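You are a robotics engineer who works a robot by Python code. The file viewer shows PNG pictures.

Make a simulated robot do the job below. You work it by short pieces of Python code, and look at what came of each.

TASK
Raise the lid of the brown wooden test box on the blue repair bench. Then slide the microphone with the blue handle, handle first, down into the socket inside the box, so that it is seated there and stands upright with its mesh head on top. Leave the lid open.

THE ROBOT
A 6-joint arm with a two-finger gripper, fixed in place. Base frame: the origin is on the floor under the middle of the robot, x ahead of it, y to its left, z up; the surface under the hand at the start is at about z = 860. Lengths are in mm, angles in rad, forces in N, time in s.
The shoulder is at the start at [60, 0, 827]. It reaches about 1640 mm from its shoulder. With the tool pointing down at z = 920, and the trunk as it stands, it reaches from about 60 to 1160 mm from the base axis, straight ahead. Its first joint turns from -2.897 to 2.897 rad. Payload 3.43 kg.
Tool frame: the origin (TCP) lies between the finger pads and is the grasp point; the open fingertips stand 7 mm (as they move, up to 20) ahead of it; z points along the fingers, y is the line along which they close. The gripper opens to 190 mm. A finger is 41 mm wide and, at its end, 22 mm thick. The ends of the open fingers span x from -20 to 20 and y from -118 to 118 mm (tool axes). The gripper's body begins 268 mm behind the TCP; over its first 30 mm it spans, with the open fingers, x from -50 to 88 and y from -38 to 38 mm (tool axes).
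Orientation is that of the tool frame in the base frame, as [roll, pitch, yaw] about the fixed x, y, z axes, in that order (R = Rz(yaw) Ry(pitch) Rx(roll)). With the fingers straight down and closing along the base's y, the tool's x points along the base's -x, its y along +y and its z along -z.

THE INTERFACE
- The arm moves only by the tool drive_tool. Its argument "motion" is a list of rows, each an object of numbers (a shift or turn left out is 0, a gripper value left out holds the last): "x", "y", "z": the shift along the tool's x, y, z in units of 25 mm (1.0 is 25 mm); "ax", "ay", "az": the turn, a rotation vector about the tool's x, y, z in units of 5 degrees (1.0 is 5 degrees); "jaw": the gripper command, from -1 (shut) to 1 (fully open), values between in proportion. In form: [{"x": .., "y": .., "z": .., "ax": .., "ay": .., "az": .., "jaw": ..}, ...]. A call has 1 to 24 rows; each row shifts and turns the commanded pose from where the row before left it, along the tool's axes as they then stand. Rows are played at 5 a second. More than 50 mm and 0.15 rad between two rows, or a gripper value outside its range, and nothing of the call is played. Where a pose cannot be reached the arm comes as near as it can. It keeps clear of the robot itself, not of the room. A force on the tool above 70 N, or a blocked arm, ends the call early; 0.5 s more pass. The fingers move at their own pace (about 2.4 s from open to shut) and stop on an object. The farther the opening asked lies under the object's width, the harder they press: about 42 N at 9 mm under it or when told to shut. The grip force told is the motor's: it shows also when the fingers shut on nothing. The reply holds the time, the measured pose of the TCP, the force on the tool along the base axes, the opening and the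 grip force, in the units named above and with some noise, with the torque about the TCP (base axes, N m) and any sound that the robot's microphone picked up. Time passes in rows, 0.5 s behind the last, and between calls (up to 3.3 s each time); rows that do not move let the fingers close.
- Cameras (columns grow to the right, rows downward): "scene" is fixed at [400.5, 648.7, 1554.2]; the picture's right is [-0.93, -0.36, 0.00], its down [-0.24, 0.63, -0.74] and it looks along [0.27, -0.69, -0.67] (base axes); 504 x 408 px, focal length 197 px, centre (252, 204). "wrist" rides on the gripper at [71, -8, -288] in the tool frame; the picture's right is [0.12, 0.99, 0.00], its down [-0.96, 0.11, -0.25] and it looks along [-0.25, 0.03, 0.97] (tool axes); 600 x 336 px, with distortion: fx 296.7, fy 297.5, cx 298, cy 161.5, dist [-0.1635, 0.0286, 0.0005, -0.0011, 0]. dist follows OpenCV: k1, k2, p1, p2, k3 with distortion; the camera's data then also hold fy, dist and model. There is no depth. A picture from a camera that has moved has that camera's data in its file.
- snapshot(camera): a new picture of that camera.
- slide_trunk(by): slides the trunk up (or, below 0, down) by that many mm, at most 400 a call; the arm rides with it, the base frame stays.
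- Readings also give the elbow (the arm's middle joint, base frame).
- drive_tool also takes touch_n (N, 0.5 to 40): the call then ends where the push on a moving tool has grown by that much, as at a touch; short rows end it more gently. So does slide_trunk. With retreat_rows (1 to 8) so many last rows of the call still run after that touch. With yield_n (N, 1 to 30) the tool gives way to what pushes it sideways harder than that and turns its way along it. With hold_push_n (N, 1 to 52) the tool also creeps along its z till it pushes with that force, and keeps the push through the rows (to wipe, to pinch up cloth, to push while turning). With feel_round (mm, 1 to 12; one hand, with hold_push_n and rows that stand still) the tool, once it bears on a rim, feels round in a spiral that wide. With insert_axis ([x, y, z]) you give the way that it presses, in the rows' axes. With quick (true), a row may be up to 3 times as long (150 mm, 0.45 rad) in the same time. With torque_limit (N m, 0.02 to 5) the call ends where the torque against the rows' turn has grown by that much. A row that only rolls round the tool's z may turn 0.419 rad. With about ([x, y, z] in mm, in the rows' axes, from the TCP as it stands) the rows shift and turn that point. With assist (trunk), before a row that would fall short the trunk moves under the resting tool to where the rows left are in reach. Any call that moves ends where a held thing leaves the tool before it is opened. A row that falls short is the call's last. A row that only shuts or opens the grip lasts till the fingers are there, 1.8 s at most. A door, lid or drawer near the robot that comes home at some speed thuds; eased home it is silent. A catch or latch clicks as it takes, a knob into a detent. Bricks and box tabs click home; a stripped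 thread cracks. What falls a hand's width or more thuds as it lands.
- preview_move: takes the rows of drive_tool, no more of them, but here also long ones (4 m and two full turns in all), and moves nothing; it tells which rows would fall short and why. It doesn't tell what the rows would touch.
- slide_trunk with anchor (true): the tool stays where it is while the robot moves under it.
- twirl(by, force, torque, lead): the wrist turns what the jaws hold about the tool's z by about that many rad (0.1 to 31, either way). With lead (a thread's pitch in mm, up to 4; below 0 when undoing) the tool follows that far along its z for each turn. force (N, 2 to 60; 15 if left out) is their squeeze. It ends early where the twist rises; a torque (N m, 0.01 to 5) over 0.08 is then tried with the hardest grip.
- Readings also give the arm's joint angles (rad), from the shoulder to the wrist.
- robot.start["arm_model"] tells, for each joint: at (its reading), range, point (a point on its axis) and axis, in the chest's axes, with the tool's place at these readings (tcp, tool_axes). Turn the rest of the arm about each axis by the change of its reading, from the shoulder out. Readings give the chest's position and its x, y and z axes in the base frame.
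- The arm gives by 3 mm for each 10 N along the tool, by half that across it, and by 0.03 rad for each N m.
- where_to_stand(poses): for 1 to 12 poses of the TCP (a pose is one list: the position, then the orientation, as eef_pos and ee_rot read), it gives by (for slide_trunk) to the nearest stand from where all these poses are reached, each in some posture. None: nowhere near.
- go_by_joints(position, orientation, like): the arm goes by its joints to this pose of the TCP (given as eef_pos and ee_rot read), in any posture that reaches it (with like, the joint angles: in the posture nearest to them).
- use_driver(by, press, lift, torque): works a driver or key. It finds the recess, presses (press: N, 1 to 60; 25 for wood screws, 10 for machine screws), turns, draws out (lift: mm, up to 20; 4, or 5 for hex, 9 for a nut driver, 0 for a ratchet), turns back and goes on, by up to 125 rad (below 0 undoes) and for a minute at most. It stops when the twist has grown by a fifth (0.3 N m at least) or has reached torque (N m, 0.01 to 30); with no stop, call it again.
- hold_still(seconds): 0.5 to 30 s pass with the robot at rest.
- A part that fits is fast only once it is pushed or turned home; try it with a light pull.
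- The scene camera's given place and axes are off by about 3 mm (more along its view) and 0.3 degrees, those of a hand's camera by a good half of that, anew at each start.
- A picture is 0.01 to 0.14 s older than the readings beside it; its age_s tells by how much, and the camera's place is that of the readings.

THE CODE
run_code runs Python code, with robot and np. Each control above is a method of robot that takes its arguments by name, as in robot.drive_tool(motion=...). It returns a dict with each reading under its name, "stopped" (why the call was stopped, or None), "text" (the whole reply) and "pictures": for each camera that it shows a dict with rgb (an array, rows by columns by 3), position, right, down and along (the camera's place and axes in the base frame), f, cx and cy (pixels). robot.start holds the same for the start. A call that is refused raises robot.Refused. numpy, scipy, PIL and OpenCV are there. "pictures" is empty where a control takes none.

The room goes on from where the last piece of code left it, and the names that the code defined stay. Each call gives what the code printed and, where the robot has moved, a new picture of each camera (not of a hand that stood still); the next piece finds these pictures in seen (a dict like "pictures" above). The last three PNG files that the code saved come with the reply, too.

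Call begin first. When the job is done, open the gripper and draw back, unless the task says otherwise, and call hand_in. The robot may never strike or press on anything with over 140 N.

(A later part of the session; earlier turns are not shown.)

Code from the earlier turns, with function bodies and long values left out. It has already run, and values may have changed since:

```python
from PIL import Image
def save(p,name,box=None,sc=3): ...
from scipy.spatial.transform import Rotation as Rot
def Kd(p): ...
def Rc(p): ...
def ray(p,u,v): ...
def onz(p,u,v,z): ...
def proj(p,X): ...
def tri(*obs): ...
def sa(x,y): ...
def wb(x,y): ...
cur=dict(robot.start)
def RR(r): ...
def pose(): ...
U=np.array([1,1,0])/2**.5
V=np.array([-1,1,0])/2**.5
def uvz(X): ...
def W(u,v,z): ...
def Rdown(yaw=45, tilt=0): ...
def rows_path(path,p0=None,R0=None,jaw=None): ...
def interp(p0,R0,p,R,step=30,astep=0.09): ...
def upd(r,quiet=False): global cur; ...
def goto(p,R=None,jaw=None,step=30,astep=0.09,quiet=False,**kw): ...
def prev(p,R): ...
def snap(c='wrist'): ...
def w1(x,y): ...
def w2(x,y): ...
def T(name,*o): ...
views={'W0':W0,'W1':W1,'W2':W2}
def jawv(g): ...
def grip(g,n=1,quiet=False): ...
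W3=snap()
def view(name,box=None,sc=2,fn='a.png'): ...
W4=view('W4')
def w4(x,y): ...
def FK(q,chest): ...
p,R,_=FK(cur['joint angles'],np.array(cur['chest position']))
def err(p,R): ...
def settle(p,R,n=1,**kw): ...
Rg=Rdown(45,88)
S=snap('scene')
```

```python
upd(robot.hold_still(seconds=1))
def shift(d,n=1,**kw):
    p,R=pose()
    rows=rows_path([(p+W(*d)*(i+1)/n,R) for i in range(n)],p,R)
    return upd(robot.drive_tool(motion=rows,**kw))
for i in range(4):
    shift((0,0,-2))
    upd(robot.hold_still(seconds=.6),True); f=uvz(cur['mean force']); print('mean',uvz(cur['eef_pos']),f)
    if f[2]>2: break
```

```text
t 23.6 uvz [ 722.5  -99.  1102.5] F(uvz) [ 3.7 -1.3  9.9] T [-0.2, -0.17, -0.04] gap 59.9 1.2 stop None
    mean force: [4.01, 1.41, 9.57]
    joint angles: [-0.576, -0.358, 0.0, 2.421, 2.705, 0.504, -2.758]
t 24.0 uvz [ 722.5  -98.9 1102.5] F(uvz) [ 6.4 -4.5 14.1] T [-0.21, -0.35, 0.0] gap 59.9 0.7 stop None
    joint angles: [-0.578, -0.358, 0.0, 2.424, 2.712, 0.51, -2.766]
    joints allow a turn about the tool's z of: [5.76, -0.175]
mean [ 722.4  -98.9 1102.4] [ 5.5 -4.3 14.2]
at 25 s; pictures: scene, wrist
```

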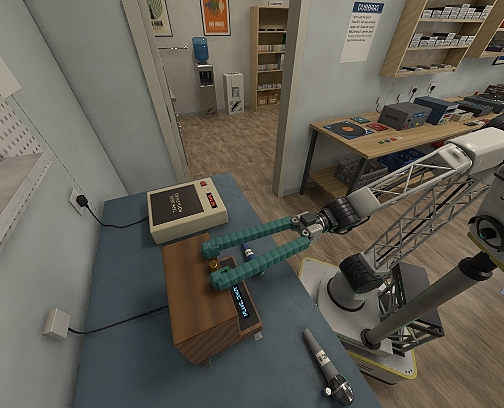

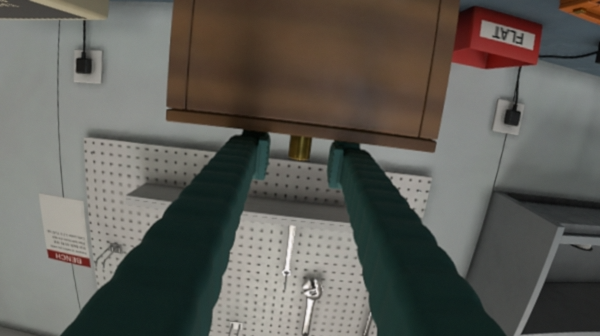

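```python
shift((0,0,6),2)
upd(robot.hold_still(seconds=.6))
W6=view('W6',fn=None)
from PIL import ImageDraw
def overlay(p,X,box,sc,fn,col='red',lines=None):
    im=Image.fromarray(p['rgb']).crop(box); im=im.resize((int(im.width*sc),int(im.height*sc)),Image.LANCZOS); d=ImageDraw.Draw(im)
    uv=(proj(p,X)+.5-np.array(box[:2]))*sc
    for a in uv: d.ellipse([a[0]-2,a[1]-2,a[0]+2,a[1]+2],fill=col)
    im.save(fn)
p,R=pose()
X=[p+R@np.array([x,y,z]) for x in(-20,20) for y in (-30,30) for z in (-20,0,20)]
X+=[W(704.5,v,1074) for v in range(-228,30,16)]+[W(721.4+10*np.cos(a),-99.3+10*np.sin(a),1097.7) for a in np.arange(0,6.28,.5)]
overlay(W6,X,(220,100,380,210),7,'a.png')
print((W6['position']-p)@R, Rc(W6).T@R*100)
```

```text
t 25.5 uvz [ 720.8  -99.7 1103.6] F(uvz) [-0.8  0.2  0.6] T [-0.01, 0.01, 0.02] gap 59.9 0.1 stop None
    joint angles: [-0.578, -0.363, 0.0, 2.414, 2.695, 0.487, -2.749]
    joints allow a turn about the tool's z of: [5.76, -0.175]
t 26.1 uvz [ 720.9 -100.1 1103.8] F(uvz) [ 0.4  0.2 -0.5] T [0.01, 0.01, -0.04] gap 59.9 0.1 stop None
    mean force: [0.25, 0.41, 0.12]
    joint angles: [-0.578, -0.363, 0.0, 2.416, 2.695, 0.487, -2.749]
[  71.2   -7.8 -287.2] [[ 11.9  99.3  -0.2]
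 [-96.2  11.5 -24.7]
 [-24.5   3.1  96.9]]
at 26 s; pictures: scene, wrist, a.png
```

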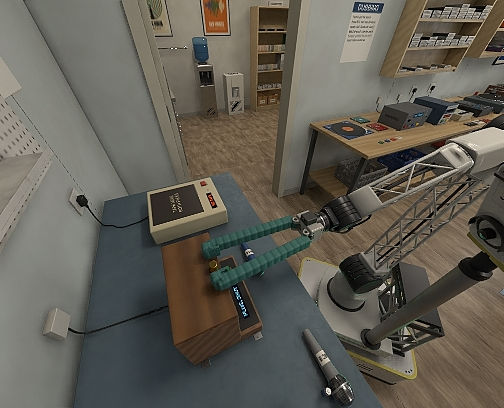

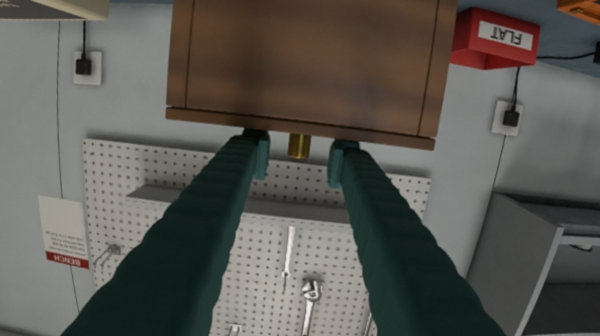

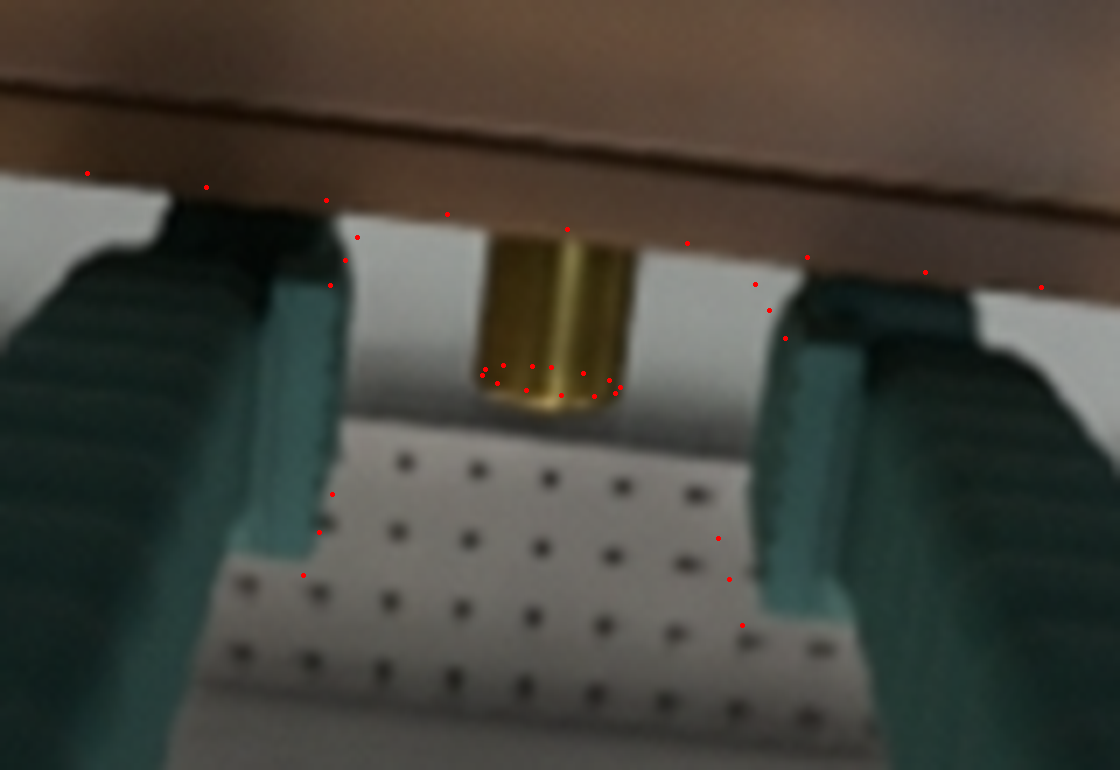

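```python
grip(0,6)
upd(robot.hold_still(seconds=.6))
W7=view('W7',(220,100,380,210),6)
p_g,R_g=pose()
```

```text
t 28.6 uvz [ 720.7 -101.1 1101.9] F(uvz) [-0.5 -2.8  0.7] T [-0.27, -0.1, -0.18] gap 20.1 41.7 stop None
    mean force: [0.76, -1.03, 0.1]
    joint angles: [-0.574, -0.363, 0.0, 2.416, 2.69, 0.489, -2.744]
    joints allow a turn about the tool's z of: [5.76, -0.175]
t 29.2 uvz [ 720.7 -101.1 1101.9] F(uvz) [-0.2 -3.7 -0.1] T [-0.23, -0.1, -0.18] gap 20.1 41.5 stop None
    mean force: [1.81, -1.79, -0.03]
    joint angles: [-0.574, -0.363, 0.0, 2.416, 2.688, 0.489, -2.742]
at 29 s; pictures: scene, wrist, a.png
```

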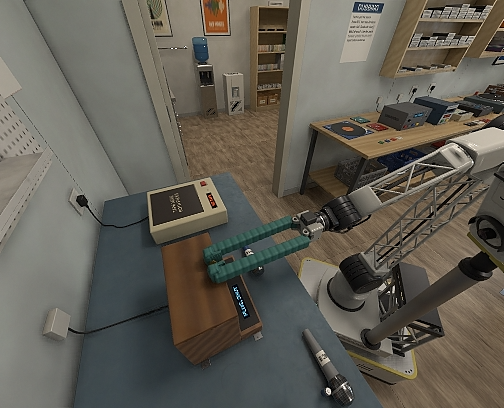

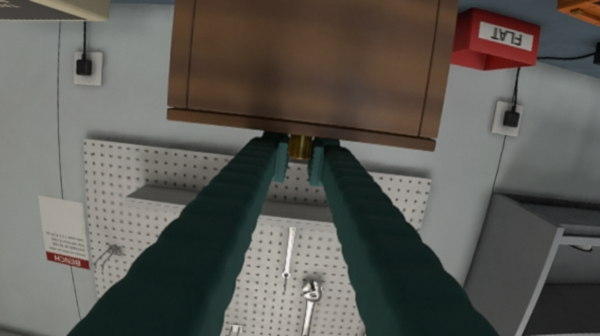

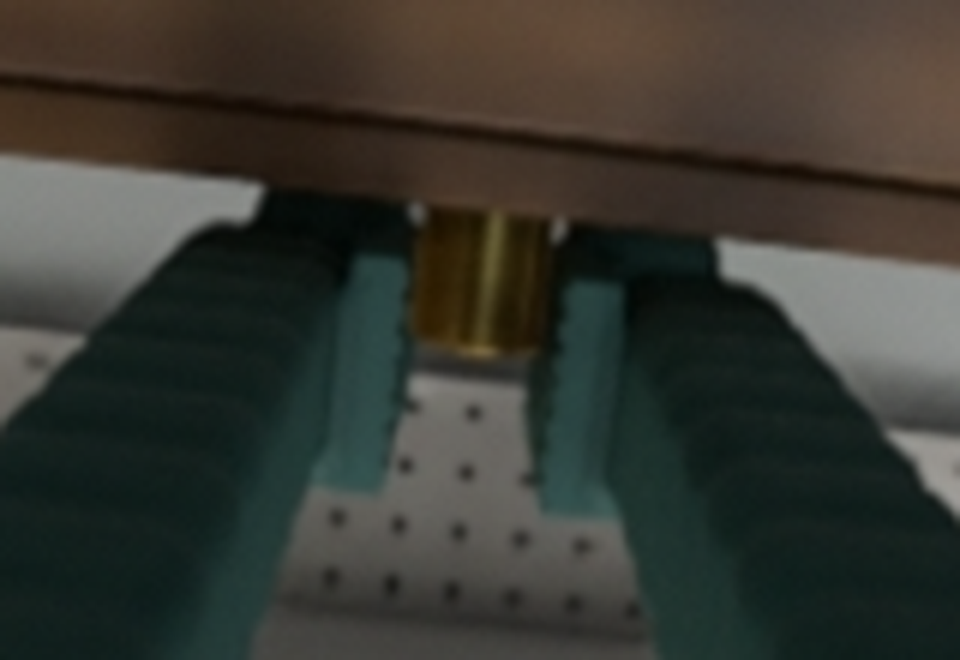

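```python
H=W(843,-100,1064)
def arc_pose(th,H=None,p_g=None,R_g=None):
    H=globals()['H'] if H is None else H
    p_g=globals()['p_g'] if p_g is None else p_g
    R_g=globals()['R_g'] if R_g is None else R_g
    Q=Rot.from_rotvec(V*np.radians(th)).as_matrix()
    return H+Q@(p_g-H),Q@R_g
print(uvz(arc_pose(90)[0]),uvz(arc_pose(90)[1][:,2])*100)
p0,R0=pose()
print(robot.preview_move(motion=rows_path([arc_pose(t) for t in range(5,111,5)],p0,R0))['text'])
th=0; log=[]
def arc_to(t1,d=1.5,**kw):
    global th
    n=max(1,int(np.ceil(abs(t1-th)/d)))
    p0,R0=pose()
    r=upd(robot.drive_tool(motion=rows_path([arc_pose(th+(t1-th)*(i+1)/n) for i in range(n)],p0,R0)+[{},{},{}],**kw),True)
    p,R=pose(); th=float(np.degrees(Rot.from_matrix(R@R_g.T).as_rotvec())@V)
    f=uvz(r.get('mean force',r['ft_force'])); rad=uvz(p-H); rad[1]=0; rn=np.linalg.norm(rad); rad/=rn; tan=np.array([rad[2],0,-rad[0]])
    print('th %.1f'%th,uvz(p),'r %.1f'%rn,'Frad %.1f Ftan %.1f Fv %.1f'%(f@rad,f@tan,f[1]),'T',np.round(uvz(r['wrist_torque']),2).tolist(),'gap',r['finger_gap'],r['stopped'],[l for l in r['text'].split('\n') if 'sound' in l or 'heard' in l])
    log.append((th,uvz(p),f)); return r,f
for t in (4,8,14):
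    r,f=arc_to(t,touch_n=20)
    if r['stopped'] or np.linalg.norm(f)>15: break
```

```text
[ 880.9 -101.1 1186.3] [ -3.3  -0.5 -99.9]
would fall short: row 16, 17, 18, 19, 20, 21, 22 (row 16: joint 5 at its end (1 is at the shoulder); short by 7.0 mm and 0.07 rad; no clear posture reaches the last pose from here; with assist the robot looks for a place from which the rows are in reach)
th 4.6 [ 723.3  -99.2 1109. ] r 127.9 Frad 0.8 Ftan -4.7 Fv -4.0 T [0.2, 0.2, 0.05] gap 20.1 None []
th 7.8 [ 727.   -99.6 1119.2] r 128.4 Frad 0.4 Ftan -5.4 Fv 5.2 T [0.15, 0.28, 0.1] gap 19.9 None []
th 13.9 [ 732.4 -100.9 1131.1] r 129.4 Frad 2.2 Ftan -5.1 Fv 11.0 T [-0.13, 0.18, 0.1] gap 19.9 None []
at 34 s; pictures: scene, wrist
```

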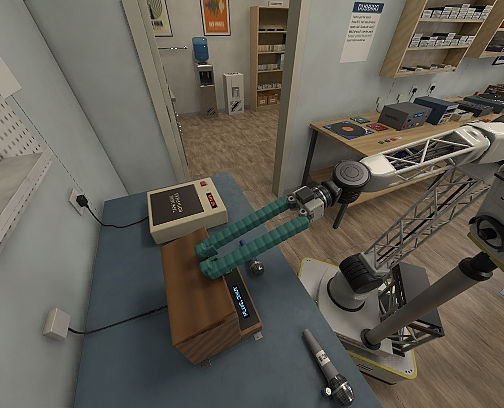

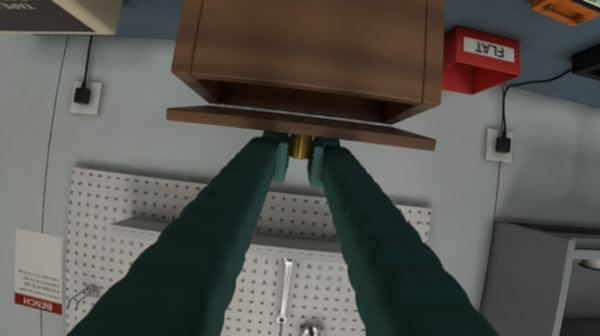

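```python
for t in (20,26,32,38,44,50):
    r,f=arc_to(t,touch_n=20)
    if r['stopped'] or np.linalg.norm(f)>20: break
print(cur['joint angles'])
W8=view('W8',(130,0,470,200),3)
```

```text
th 20.1 [ 741.3  -99.4 1142.8] r 128.6 Frad 0.9 Ftan -5.3 Fv 12.6 T [0.18, 0.28, -0.01] gap 19.9 None []
th 25.7 [ 747.6 -100.1 1153.5] r 130.8 Frad 3.6 Ftan -3.7 Fv 18.1 T [0.16, 0.04, 0.29] gap 19.9 None []
th 32.3 [ 757.9  -99.8 1163.2] r 130.7 Frad 7.2 Ftan -4.5 Fv 20.4 T [0.4, 0.23, 0.13] gap 19.9 None []
[-0.635, -0.257, 0.0, 1.794, 0.199, 0.644, -0.239]
at 39 s; pictures: scene, wrist, a.png
```

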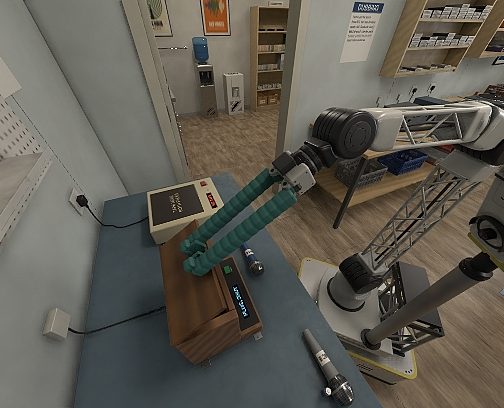

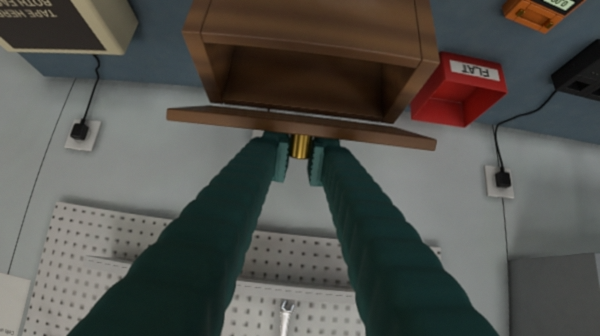

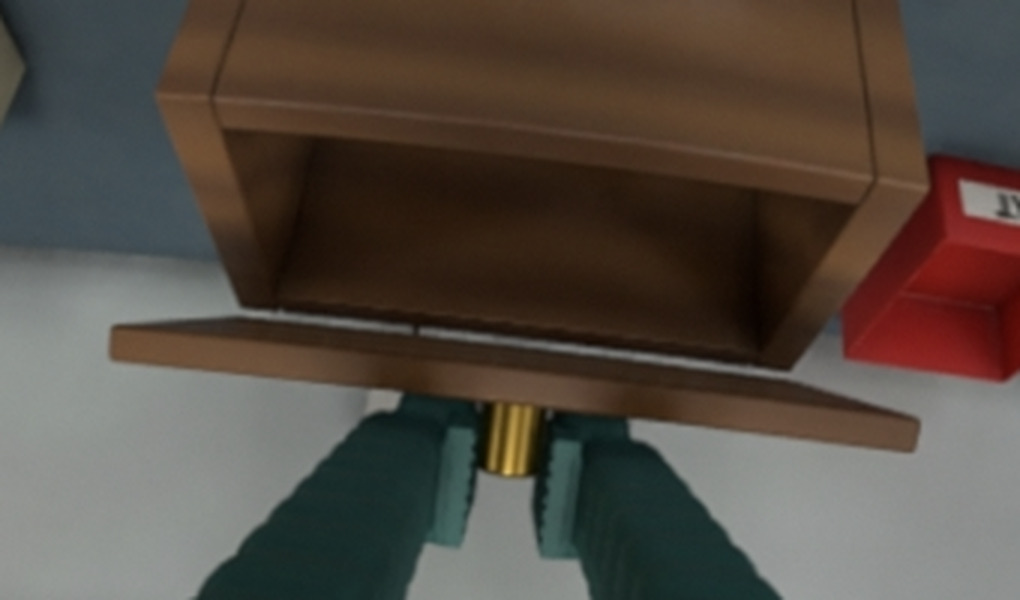

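```python
H=W(845.5,-100,1068.5)
def status():
    global th
    r=cur
    p,R=pose(); th=float(np.degrees(Rot.from_matrix(R@R_g.T).as_rotvec())@V)
    f=uvz(r.get('mean force',r['ft_force'])); rad=uvz(p-H); rad[1]=0; rn=np.linalg.norm(rad); rad/=rn; tan=np.array([rad[2],0,-rad[0]])
    print('th %.1f'%th,uvz(p),'r %.1f'%rn,'Frad %.1f Ftan %.1f Fv %.1f'%(f@rad,f@tan,f[1]),'T',np.round(uvz(r['wrist_torque']),2).tolist(),'gap',r['finger_gap'],r['stopped'],[l for l in r['text'].split('\n') if 'sound' in l or 'heard' in l])
    return f,rad,tan
def arc_rel(dth,d=1.5,frac=1.0,g=0.15,**kw):
    r=cur; p,R=pose()
    f=uvz(r.get('mean force',r['ft_force'])); rad=uvz(p-H); rad[1]=0; rad/=np.linalg.norm(rad)
    c=W(*(g*((f@rad)*rad+np.array([0,f[1],0]))))
    n=max(1,int(np.ceil(abs(dth)/d))); path=[]
    for i in range(1,n+1):
        Q=Rot.from_rotvec(V*np.radians(dth*i/n)).as_matrix(); Q2=Rot.from_rotvec(V*np.radians(frac*dth*i/n)).as_matrix()
        path.append((H+Q@(p+c*i/n-H),Q2@R))
    upd(robot.drive_tool(motion=rows_path(path,p,R)+[{},{},{}],**kw),True)
    return status()
arc_rel(0); arc_rel(0)
for i in range(4):
    f,_,_=arc_rel(6,touch_n=20)
    if cur['stopped'] or np.linalg.norm(f)>18: break
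print(cur['joint angles'])
```

```text
th 32.3 [ 758.   -99.7 1163.2] r 128.9 Frad 5.3 Ftan -2.8 Fv 12.2 T [0.3, 0.09, 0.15] gap 19.9 None []
th 32.1 [ 758.   -99.7 1163.2] r 128.9 Frad 3.9 Ftan -1.7 Fv 5.6 T [0.25, 0.0, -0.17] gap 19.9 None []
th 37.9 [ 768.6  -99.5 1171.3] r 128.4 Frad 1.3 Ftan -3.7 Fv 1.2 T [0.14, 0.13, -0.13] gap 19.5 None []
th 44.0 [ 779.9 -100.3 1178.5] r 128.1 Frad 2.5 Ftan -3.5 Fv 2.7 T [0.09, 0.19, 0.1] gap 19.5 None []
th 49.7 [ 792.5 -100.1 1184.2] r 127.3 Frad 2.9 Ftan -1.3 Fv 1.0 T [0.21, 0.06, -0.08] gap 19.5 None []
th 55.9 [ 805.3 -100.1 1191. ] r 128.9 Frad 2.5 Ftan -4.1 Fv -0.3 T [0.14, 0.2, 0.1] gap 19.5 None []
[-0.691, 0.033, 0.0, 1.229, 0.035, 1.318, -0.087]
at 48 s; pictures: scene, wrist
```

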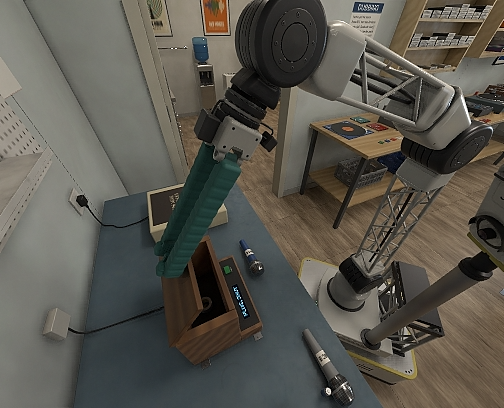

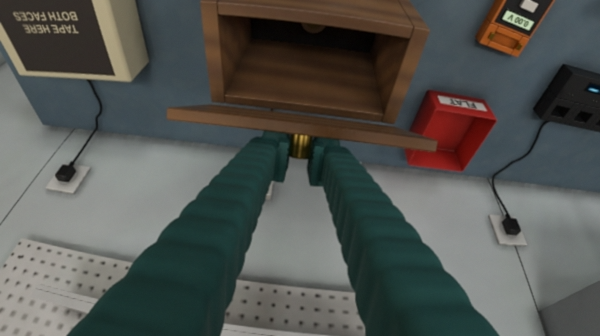

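```python
print(cur['trunk travel left (down, up)'])
for i in range(4):
    upd(robot.slide_trunk(by=55,anchor=True,touch_n=20),True); f,_,_=status()
    if cur['stopped'] or np.linalg.norm(f)>15: break
    upd(robot.hold_still(seconds=.5),True); arc_rel(0)
print(cur['joint angles'],cur['trunk travel left (down, up)'])
p,R=pose()
print(robot.preview_move(motion=rows_path([arc_pose(t,H,p,R) for t in range(4,53,4)],p,R))['text'])
```

```text
[-9.0, 231.0]
th 55.5 [ 805.8 -100.1 1191.2] r 129.0 Frad 3.7 Ftan -0.1 Fv -3.4 T [0.16, -0.06, -0.06] gap 19.5 None []
th 55.6 [ 805.7 -100.1 1191.2] r 129.0 Frad 2.5 Ftan 0.4 Fv -2.6 T [0.16, -0.08, -0.05] gap 19.5 None []
th 55.3 [ 805.8 -100.1 1191.2] r 129.0 Frad 1.0 Ftan 1.9 Fv -3.6 T [0.11, -0.07, -0.04] gap 19.5 None []
th 55.3 [ 805.5 -100.1 1191.1] r 128.9 Frad 1.7 Ftan 2.8 Fv -1.4 T [0.08, -0.14, -0.04] gap 19.5 None []
th 55.6 [ 804.9 -100.1 1190.8] r 128.9 Frad 4.6 Ftan 1.7 Fv -2.2 T [0.03, -0.08, -0.06] gap 19.5 None []
th 55.6 [ 804.8 -100.1 1190.7] r 128.8 Frad 4.0 Ftan 1.7 Fv -2.2 T [0.06, -0.06, -0.11] gap 19.5 None []
th 55.7 [ 804.8 -100.1 1190.7] r 128.8 Frad 3.6 Ftan -0.7 Fv -2.5 T [0.01, 0.04, -0.16] gap 19.5 None []
th 55.7 [ 804.8 -100.1 1190.6] r 128.7 Frad 2.1 Ftan -0.4 Fv -1.6 T [0.05, 0.05, -0.18] gap 19.5 None []
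[-0.693, -0.026, 0.0, 1.73, 0.042, 0.874, -0.106] [-229.0, 11.0]
would fall short: row 11, 12, 13 (row 11: joint 5 at its end (1 is at the shoulder); short by 5.0 mm and 0.035 rad; no clear posture reaches the last pose from here; it does with the tool turned by [0.506, -0.017, -0.122] rad about the base axes; with assist the robot looks for a place from which the rows are in reach)
at 69 s; pictures: scene, wrist
```

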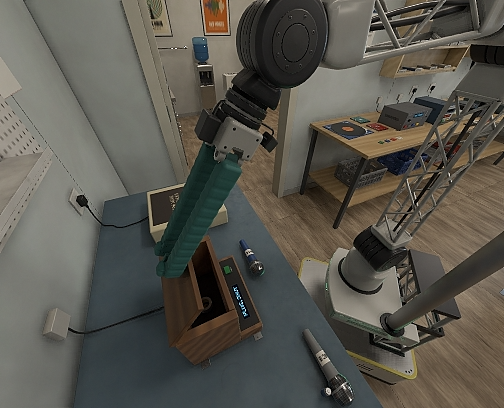

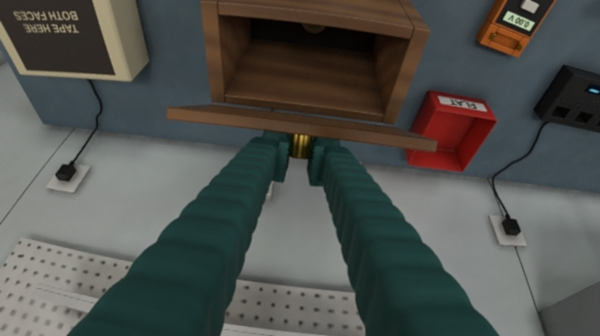

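```python
while th<92:
    f,rad,tan=arc_rel(min(6 if th<80 else 3.5,95-th),touch_n=12)
    if cur['stopped'] or np.linalg.norm(f)>12: break
print(cur['joint angles'])
W9=view('W9',(130,0,470,200),3)
S=snap('scene'); save(S,'b.png',(130,200,300,370),5)
```

```text
th 62.1 [ 817.2  -99.3 1192.8] r 127.5 Frad 0.2 Ftan -3.8 Fv -5.1 T [-0.03, 0.13, 0.01] gap 19.5 None []
th 68.4 [ 830.1 -100.1 1194.3] r 126.7 Frad -1.2 Ftan -3.3 Fv -1.5 T [0.01, 0.18, 0.03] gap 19.5 None []
th 74.3 [ 844.3 -100.8 1197.5] r 129.0 Frad -1.0 Ftan -3.6 Fv 1.1 T [-0.02, 0.22, 0.07] gap 19.5 None []
th 80.1 [ 857.5  -99.6 1197.4] r 129.5 Frad -1.7 Ftan -2.2 Fv 1.6 T [0.12, 0.15, -0.02] gap 19.5 None []
th 83.5 [ 864.9  -99.7 1194.3] r 127.3 Frad -2.6 Ftan -2.3 Fv 4.1 T [0.03, 0.1, -0.11] gap 19.5 None []
th 87.3 [ 874.1 -100.8 1193.7] r 128.4 Frad 3.6 Ftan -2.1 Fv 1.7 T [0.12, 0.15, -0.03] gap 19.5 None []
th 90.6 [ 880.1  -98.4 1192. ] r 128.2 Frad 1.0 Ftan -3.6 Fv -0.2 T [0.02, 0.18, -0.07] gap 19.5 None []
th 94.0 [ 886.4 -101.  1189.4] r 127.6 Frad -0.7 Ftan -1.4 Fv 1.7 T [0.14, 0.08, -0.25] gap 19.5 None []
[-0.728, 0.536, 0.0, 0.798, -0.023, 1.909, -0.068]
at 81 s; pictures: scene, wrist, a.png, b.png
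```

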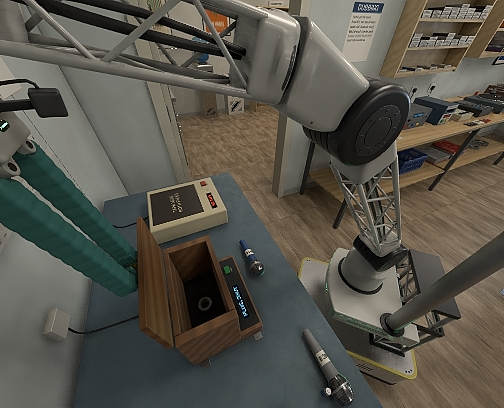

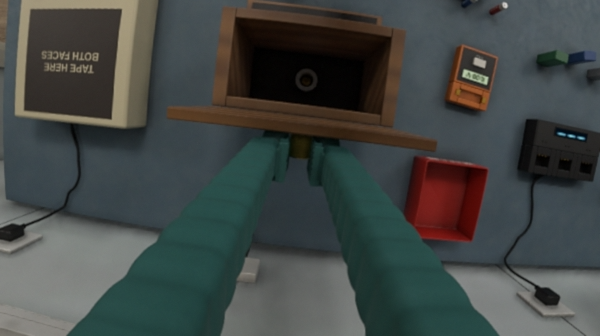

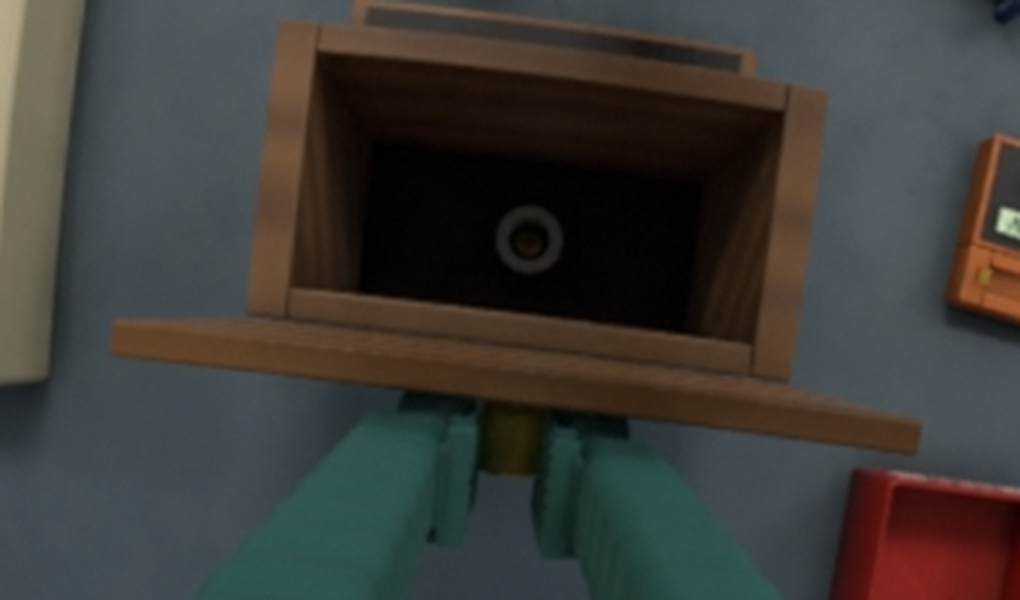

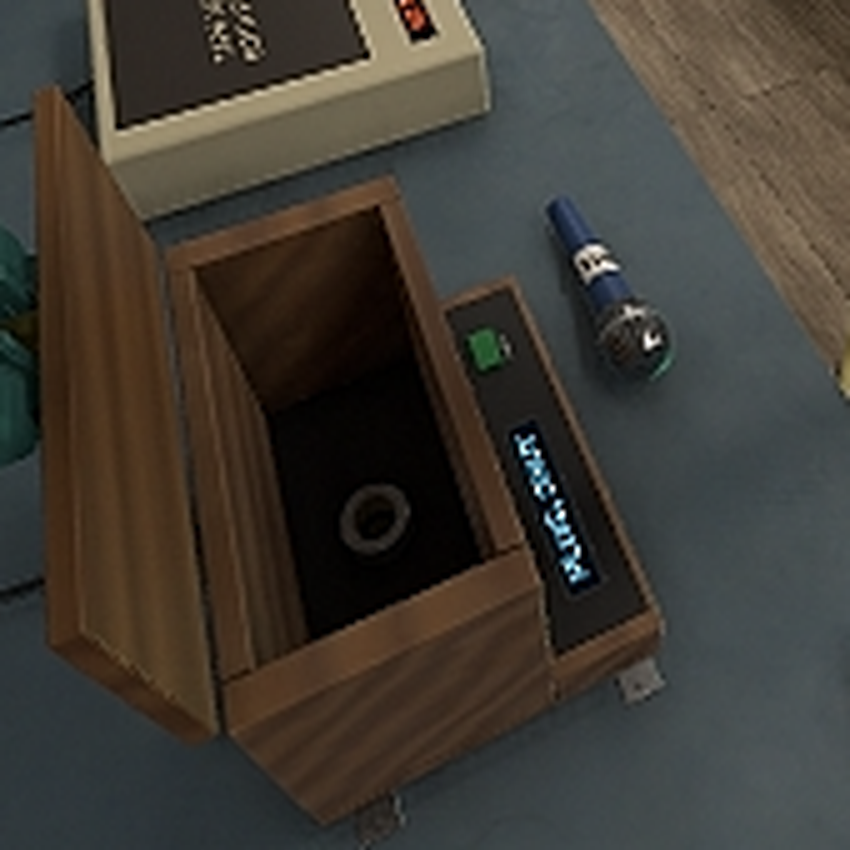

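```python
arc_rel(2,touch_n=12)
grip(60,3)
p,R=pose()
goto(p+W(4,0,0),R,step=10)
p,R=pose()
goto(p+W(2,0,20),Rdown(45,-5),step=10,touch_n=8)
goto(W(890,-100,1260),Rdown(45,5),step=15,astep=.04,touch_n=8)
upd(robot.hold_still(seconds=1))
W10=view('W10',(130,0,470,200),3)
S=snap('scene'); save(S,'b.png',(130,200,300,370),5)
```

```text
th 96.3 [ 891.4 -101.  1189. ] r 128.9 Frad -1.2 Ftan -0.4 Fv 0.9 T [0.0, 0.04, -0.05] gap 19.5 None []
t 83.9 uvz [ 893.1  -99.4 1189.4] F(uvz) [-0.5  0.1  0.2] T [0.01, -0.01, 0.0] gap 60.2 0.1 stop None
    mean force: [-0.45, -0.28, 0.16]
    joint angles: [-0.728, 0.581, 0.0, 0.721, -0.026, 1.979, -0.068]
    joints allow a turn about the tool's z of: [2.967, -2.793]
t 84.6 uvz [ 896.8  -99.8 1187.5] F(uvz) [-0.6 -0.4  0.8] T [-0.01, 0.01, -0.02] gap 60.2 0.1 stop None
    joint angles: [-0.73, 0.59, 0.0, 0.703, -0.026, 1.988, -0.068]
    joints allow a turn about the tool's z of: [2.967, -2.793]
t 85.9 uvz [ 898.1  -99.6 1208. ] F(uvz) [ 0.1 -0.1 -0.3] T [-0.02, -0.01, 0.0] gap 60.2 0.0 stop None
    joint angles: [-0.724, 0.562, 0.0, 0.709, -0.012, 1.953, -0.07]
    joints allow a turn about the tool's z of: [2.967, -2.793]
t 88.5 uvz [ 889.5  -99.4 1259.2] F(uvz) [-0.4  0.   0.6] T [-0.0, 0.01, 0.01] gap 60.2 0.0 stop None
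    joint angles: [-0.712, 0.436, 0.0, 0.826, 0.012, 1.798, -0.073]
    joints allow a turn about the tool's z of: [2.967, -2.793]
t 89.5 uvz [ 889.5  -99.6 1259.4] F(uvz) [ 0.4 -0.1  0.1] T [0.0, -0.01, 0.01] gap 60.2 0.1 stop None
    mean force: [0.04, -0.18, -0.07]
    joint angles: [-0.712, 0.436, 0.0, 0.827, 0.012, 1.798, -0.073]
at 89 s; pictures: scene, wrist, a.png, b.png
```

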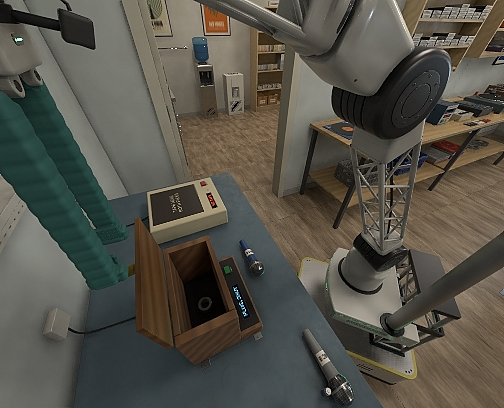

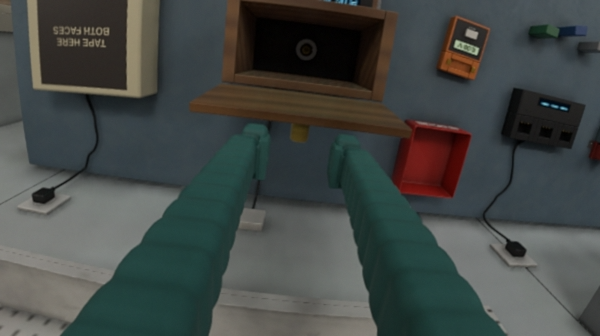

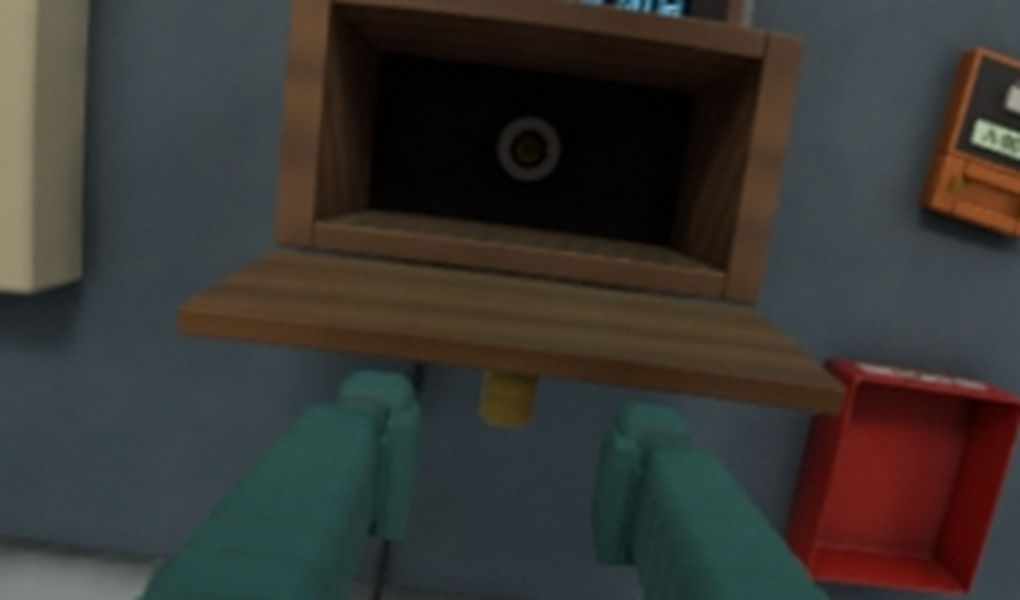

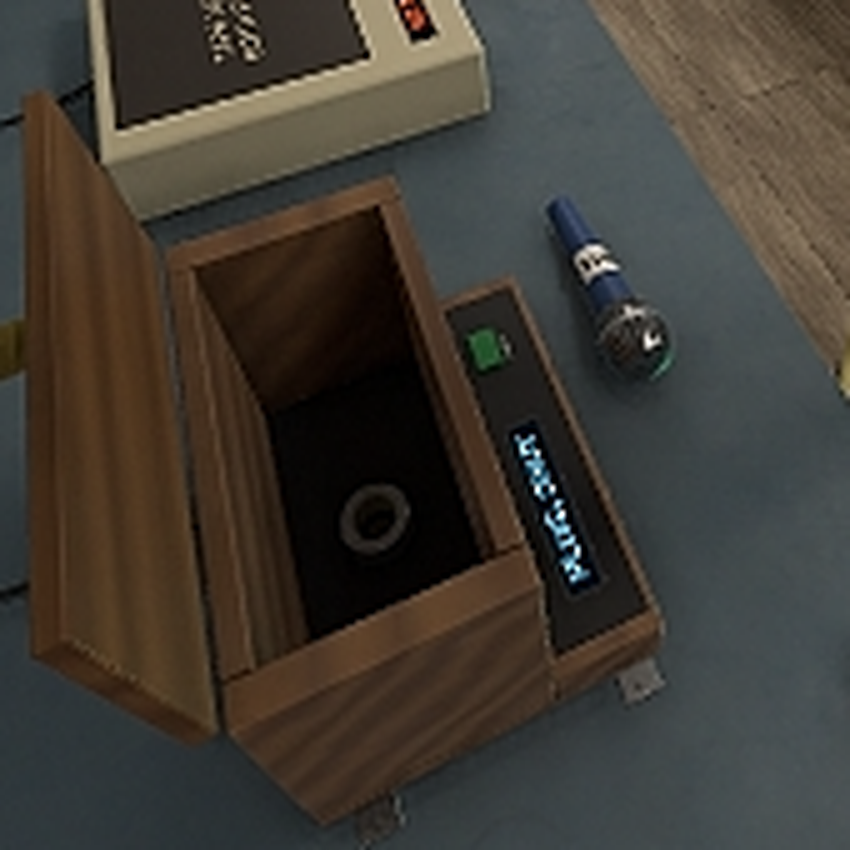

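```python
goto(W(790,-100,1260),Rdown(45,25),step=20,astep=.06,quiet=True)
goto(W(810,-100,1188),Rdown(45,25),step=15,touch_n=8)
upd(robot.hold_still(seconds=.6),True)
W11=view('W11',fn=None)
for i in range(9):
    shift((8,0,-0.8),2,touch_n=6)
    upd(robot.hold_still(seconds=.5),True); f=uvz(cur['mean force']); print('   mean',uvz(cur['eef_pos']),f)
    if f[0]<-5: break
```

```text
t 94.5 uvz [ 812.3  -99.1 1188.5] F(uvz) [-0.1  0.5 -0.1] T [-0.01, 0.0, -0.01] gap 60.2 0.1 stop None
    joint angles: [-0.691, 0.047, 0.0, 1.599, 0.044, 1.059, -0.105]
    joints allow a turn about the tool's z of: [3.142, -2.793]
t 96.1 uvz [ 819.3  -99.4 1189.4] F(uvz) [-0.4  0.1  0. ] T [0.0, -0.03, 0.01] gap 60.2 0.0 stop None
    joint angles: [-0.693, 0.061, 0.0, 1.587, 0.042, 1.061, -0.101]
    joints allow a turn about the tool's z of: [2.967, -2.793]
   mean [ 819.1  -99.6 1189.4] [ 0.4  0.3 -0. ]
t 97.5 uvz [ 828.4 -100.  1187.9] F(uvz) [ 0.1 -0.7 -0.3] T [-0.01, 0.0, -0.02] gap 60.2 0.1 stop None
    joint angles: [-0.695, 0.072, 0.0, 1.573, 0.04, 1.063, -0.099]
    joints allow a turn about the tool's z of: [2.967, -2.793]
   mean [ 828.4 -100.1 1187.7] [-0.2 -0.2 -0.1]
t 99.0 uvz [ 836.8 -100.1 1187.1] F(uvz) [-2.2 -0.6 -0.4] T [-0.05, 0.15, 0.07] gap 60.2 0.0 stop None
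    joint angles: [-0.696, 0.084, 0.0, 1.559, 0.04, 1.065, -0.099]
    joints allow a turn about the tool's z of: [2.967, -2.793]
   mean [ 836.9 -100.1 1187.4] [-1.4 -0.8 -0.4]
t 100.7 uvz [ 841.2  -98.1 1187.4] F(uvz) [-1.3  0.2  0.3] T [-0.01, -0.04, 0.05] gap 60.2 0.1 stop stopped in row 2: the force on the tool changed by as much as was asked; the commanded pose now lies on the row's line, as far along as the tool got
    joint angles: [-0.696, 0.089, 0.0, 1.552, 0.042, 1.065, -0.101]
    joints allow a turn about the tool's z of: [2.967, -2.793]
    stopped in row 2: the force on the tool changed by as much as was asked; the commanded pose now lies on the row's line, as far along as the tool got
   mean [ 841.2  -98.1 1187.4] [-1.3  0.   1.2]
t 102.1 uvz [ 841.2  -98.  1187.4] F(uvz) [-2.5 -1.1  1. ] T [0.03, -0.0, 0.0] gap 60.2 0.4 stop stopped in row 2: the force on the tool changed by as much as was asked; the commanded pose now lies on the row's line, as far along as the tool got
    joint angles: [-0.696, 0.089, 0.0, 1.552, 0.042, 1.066, -0.101]
    joints allow a turn about the tool's z of: [2.967, -2.793]
    stopped in row 2: the force on the tool changed by as much as was asked; the commanded pose now lies on the row's line, as far along as the tool got
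   mean [ 841.4  -98.9 1186.8] [-1.3  0.2  0.5]
t 103.5 uvz [ 841.4  -98.6 1187.1] F(uvz) [-1.5  0.2  0.9] T [0.04, -0.06, -0.02] gap 60.2 0.1 stop stopped in row 2: the force on the tool changed by as much as was asked; the commanded pose now lies on the row's line, as far along as the tool got
    joint angles: [-0.696, 0.091, 0.0, 1.552, 0.042, 1.066, -0.101]
    joints allow a turn about the tool's z of: [2.967, -2.793]
    stopped in row 2: the force on the tool changed by as much as was asked; the commanded pose now lies on the row's line, as far along as the tool got
   mean [ 841.4  -98.6 1187.1] [-1.1 -0.1  1.1]
t 105.0 uvz [ 841.5  -98.6 1187.2] F(uvz) [-0.1  0.4  0.6] T [-0.01, -0.02, -0.02] gap 60.2 0.0 stop stopped in row 2: the force on the tool changed by as much as was asked; the commanded pose now lies on the row's line, as far along as the tool got
    joint angles: [-0.696, 0.091, 0.0, 1.552, 0.042, 1.066, -0.101]
    joints allow a turn about the tool's z of: [2.967, -2.793]
    stopped in row 2: the force on the tool changed by as much as was asked; the commanded pose now lies on the row's line, as far along as the tool got
   mean [ 841.5  -98.6 1187.2] [-1.3 -0.   0.5]
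t 106.5 uvz [ 841.5  -98.6 1187.3] F(uvz) [-2.8 -0.1  1.5] T [0.04, -0.04, 0.02] gap 60.2 0.1 stop stopped in row 2: the force on the tool changed by as much as was asked; the commanded pose now lies on the row's line, as far along as the tool got
    joint angles: [-0.696, 0.091, 0.0, 1.552, 0.042, 1.066, -0.101]
    joints allow a turn about the tool's z of: [2.967, -2.793]
    stopped in row 2: the force on the tool changed by as much as was asked; the commanded pose now lies on the row's line, as far along as the tool got
   mean [ 841.5  -98.6 1187.3] [-1.  -0.6  0.4]
t 107.9 uvz [ 841.5  -98.4 1187.3] F(uvz) [-1.1 -0.4 -0.3] T [0.01, -0.01, 0.03] gap 60.2 0.2 stop stopped in row 2: the force on the tool changed by as much as was asked; the commanded pose now lies on the row's line, as far along as the tool got
    joint angles: [-0.696, 0.091, 0.0, 1.55, 0.042, 1.066, -0.101]
    joints allow a turn about the tool's z of: [2.967, -2.793]
    stopped in row 2: the force on the tool changed by as much as was asked; the commanded pose now lies on the row's line, as far along as the tool got
   mean [ 841.5  -98.4 1187.3] [-1.1 -0.2  0.4]
at 108 s; pictures: scene, wrist
```

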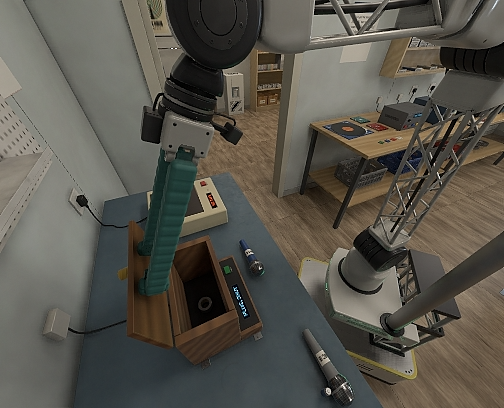

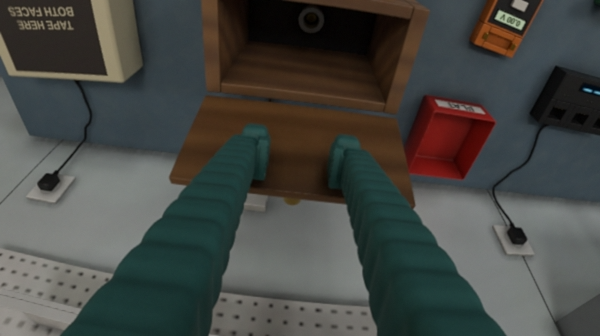

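```python
def rel_go(p,R,**kw):
    r=goto(p,R,quiet=True,**kw); upd(robot.hold_still(seconds=.7),True); print(uvz(cur['eef_pos']),r['stopped']); return r
rel_go(W(800,-100,1188),Rdown(45,25),step=15)
rel_go(W(790,-100,1110),Rdown(45,0),step=15,astep=.05,touch_n=8,jaw=jawv(110))
A1=view('A1',(200,20,400,220),5,'a.png')
rel_go(W(790,-100,1240),Rdown(45,0),step=25)
A2=view('A2',fn=None)
rel_go(W(790,-170,1130),Rot.from_rotvec(U*np.radians(12)).as_matrix()@Rdown(45,0),step=20,astep=.05,touch_n=8)
A3=view('A3',None,2,'b.png')
rel_go(W(790,-50,1130),Rot.from_rotvec(U*np.radians(-8)).as_matrix()@Rdown(45,0),step=20,astep=.05,touch_n=8)
A4=view('A4',None,2,'c.png')
```

```text
[ 799.  -100.5 1187.2] None
[ 792.5 -100.6 1111.6] None
[ 790.5 -100.2 1235.9] None
[ 789.2 -172.5 1133.8] None
[ 789.1  -46.6 1129.5] None
at 129 s; pictures: scene, wrist, a.png, b.png, c.png
```

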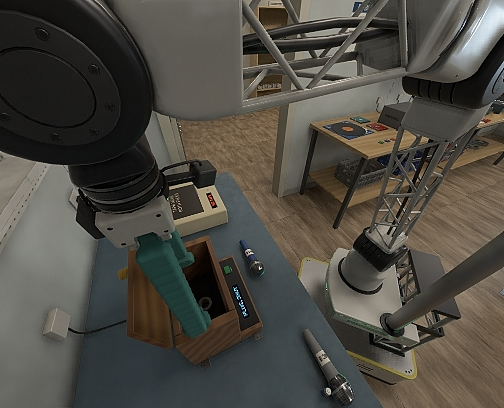

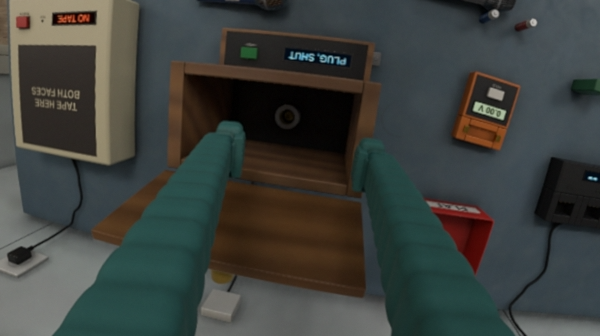

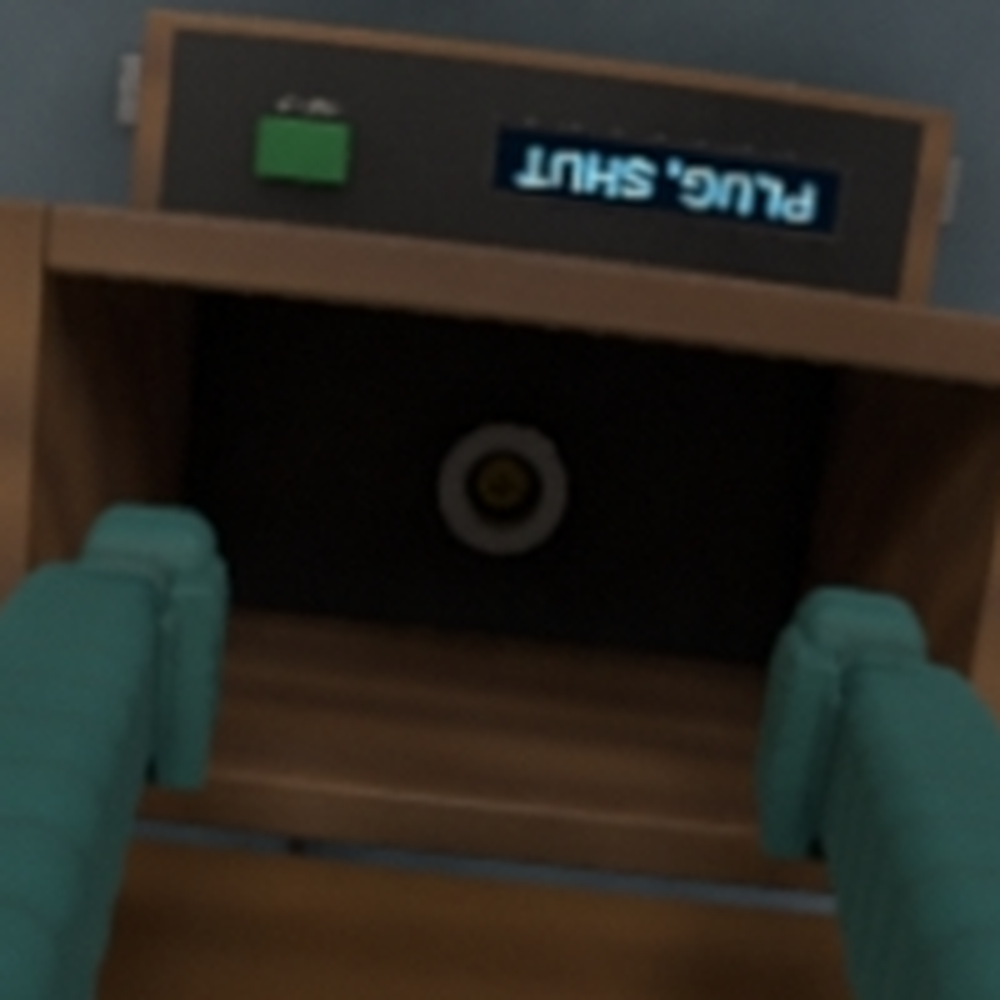

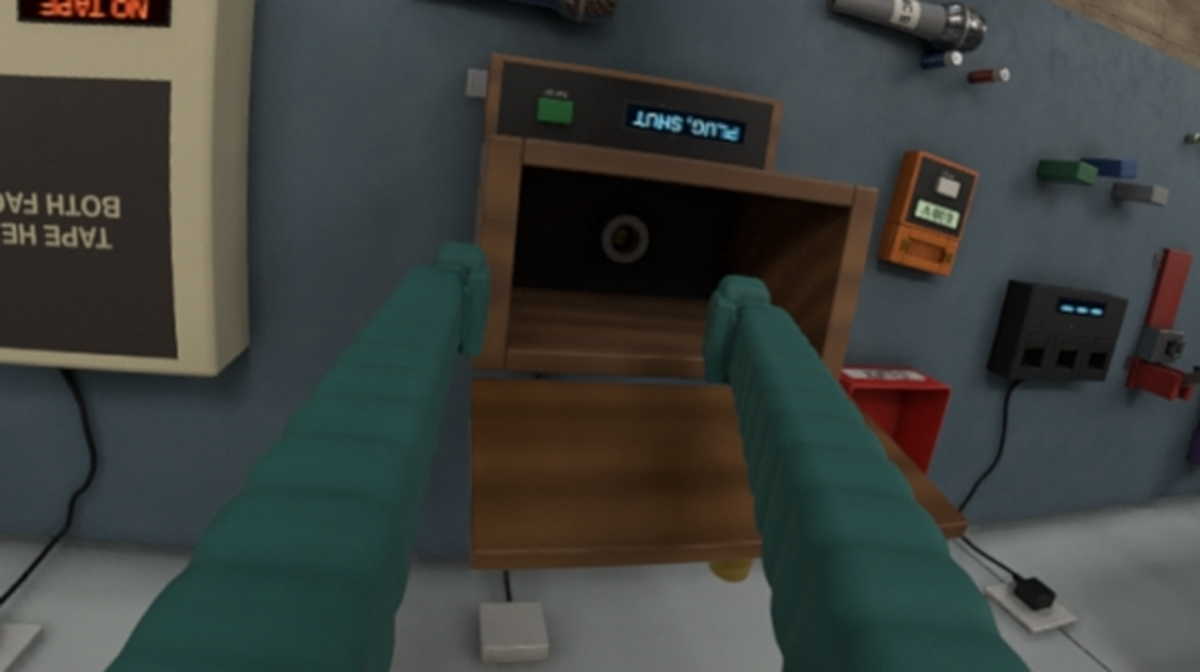

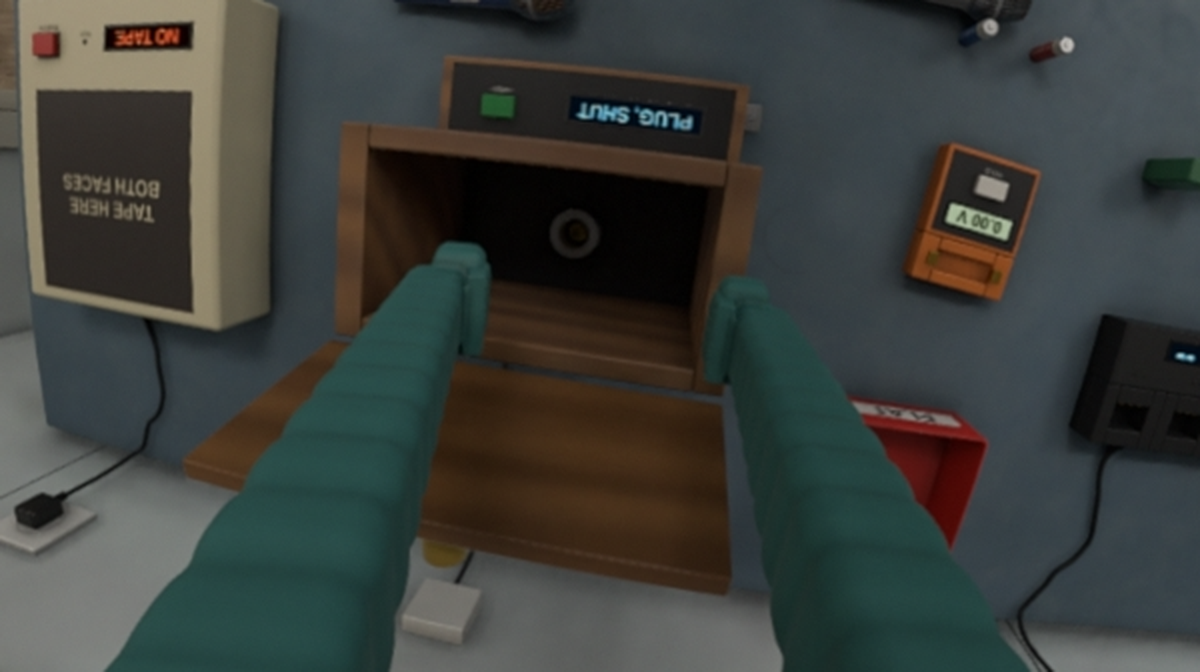

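```python
rel_go(W(700,-100,1170),Rdown(45,0),step=25,jaw=1)
A5=view('A5',fn=None)
rel_go(W(640,-150,1170),Rdown(-20,0),step=25)
A6=view('A6',fn=None)
rel_go(W(600,-150,1170),Rdown(110,0),step=25)
A7=view('A7',None,2,'c.png')
rel_go(W(560,-215,1130),Rdown(45,0),step=25)
A8=view('A8',fn=None)
rel_go(W(570,-215,960),Rdown(45,0),step=25,touch_n=8)
A9=view('A9',(170,40,430,220),4,'a.png')
save(A6,'b.png',None,2)
```

```text
[ 698.6 -100.2 1170.4] None
[ 641.2 -149.9 1168. ] None
[ 599.4 -147.3 1171.9] None
[ 558.8 -218.1 1127.7] None
[ 572.7 -216.   961.6] None
at 153 s; pictures: scene, wrist, c.png, a.png, b.png
```

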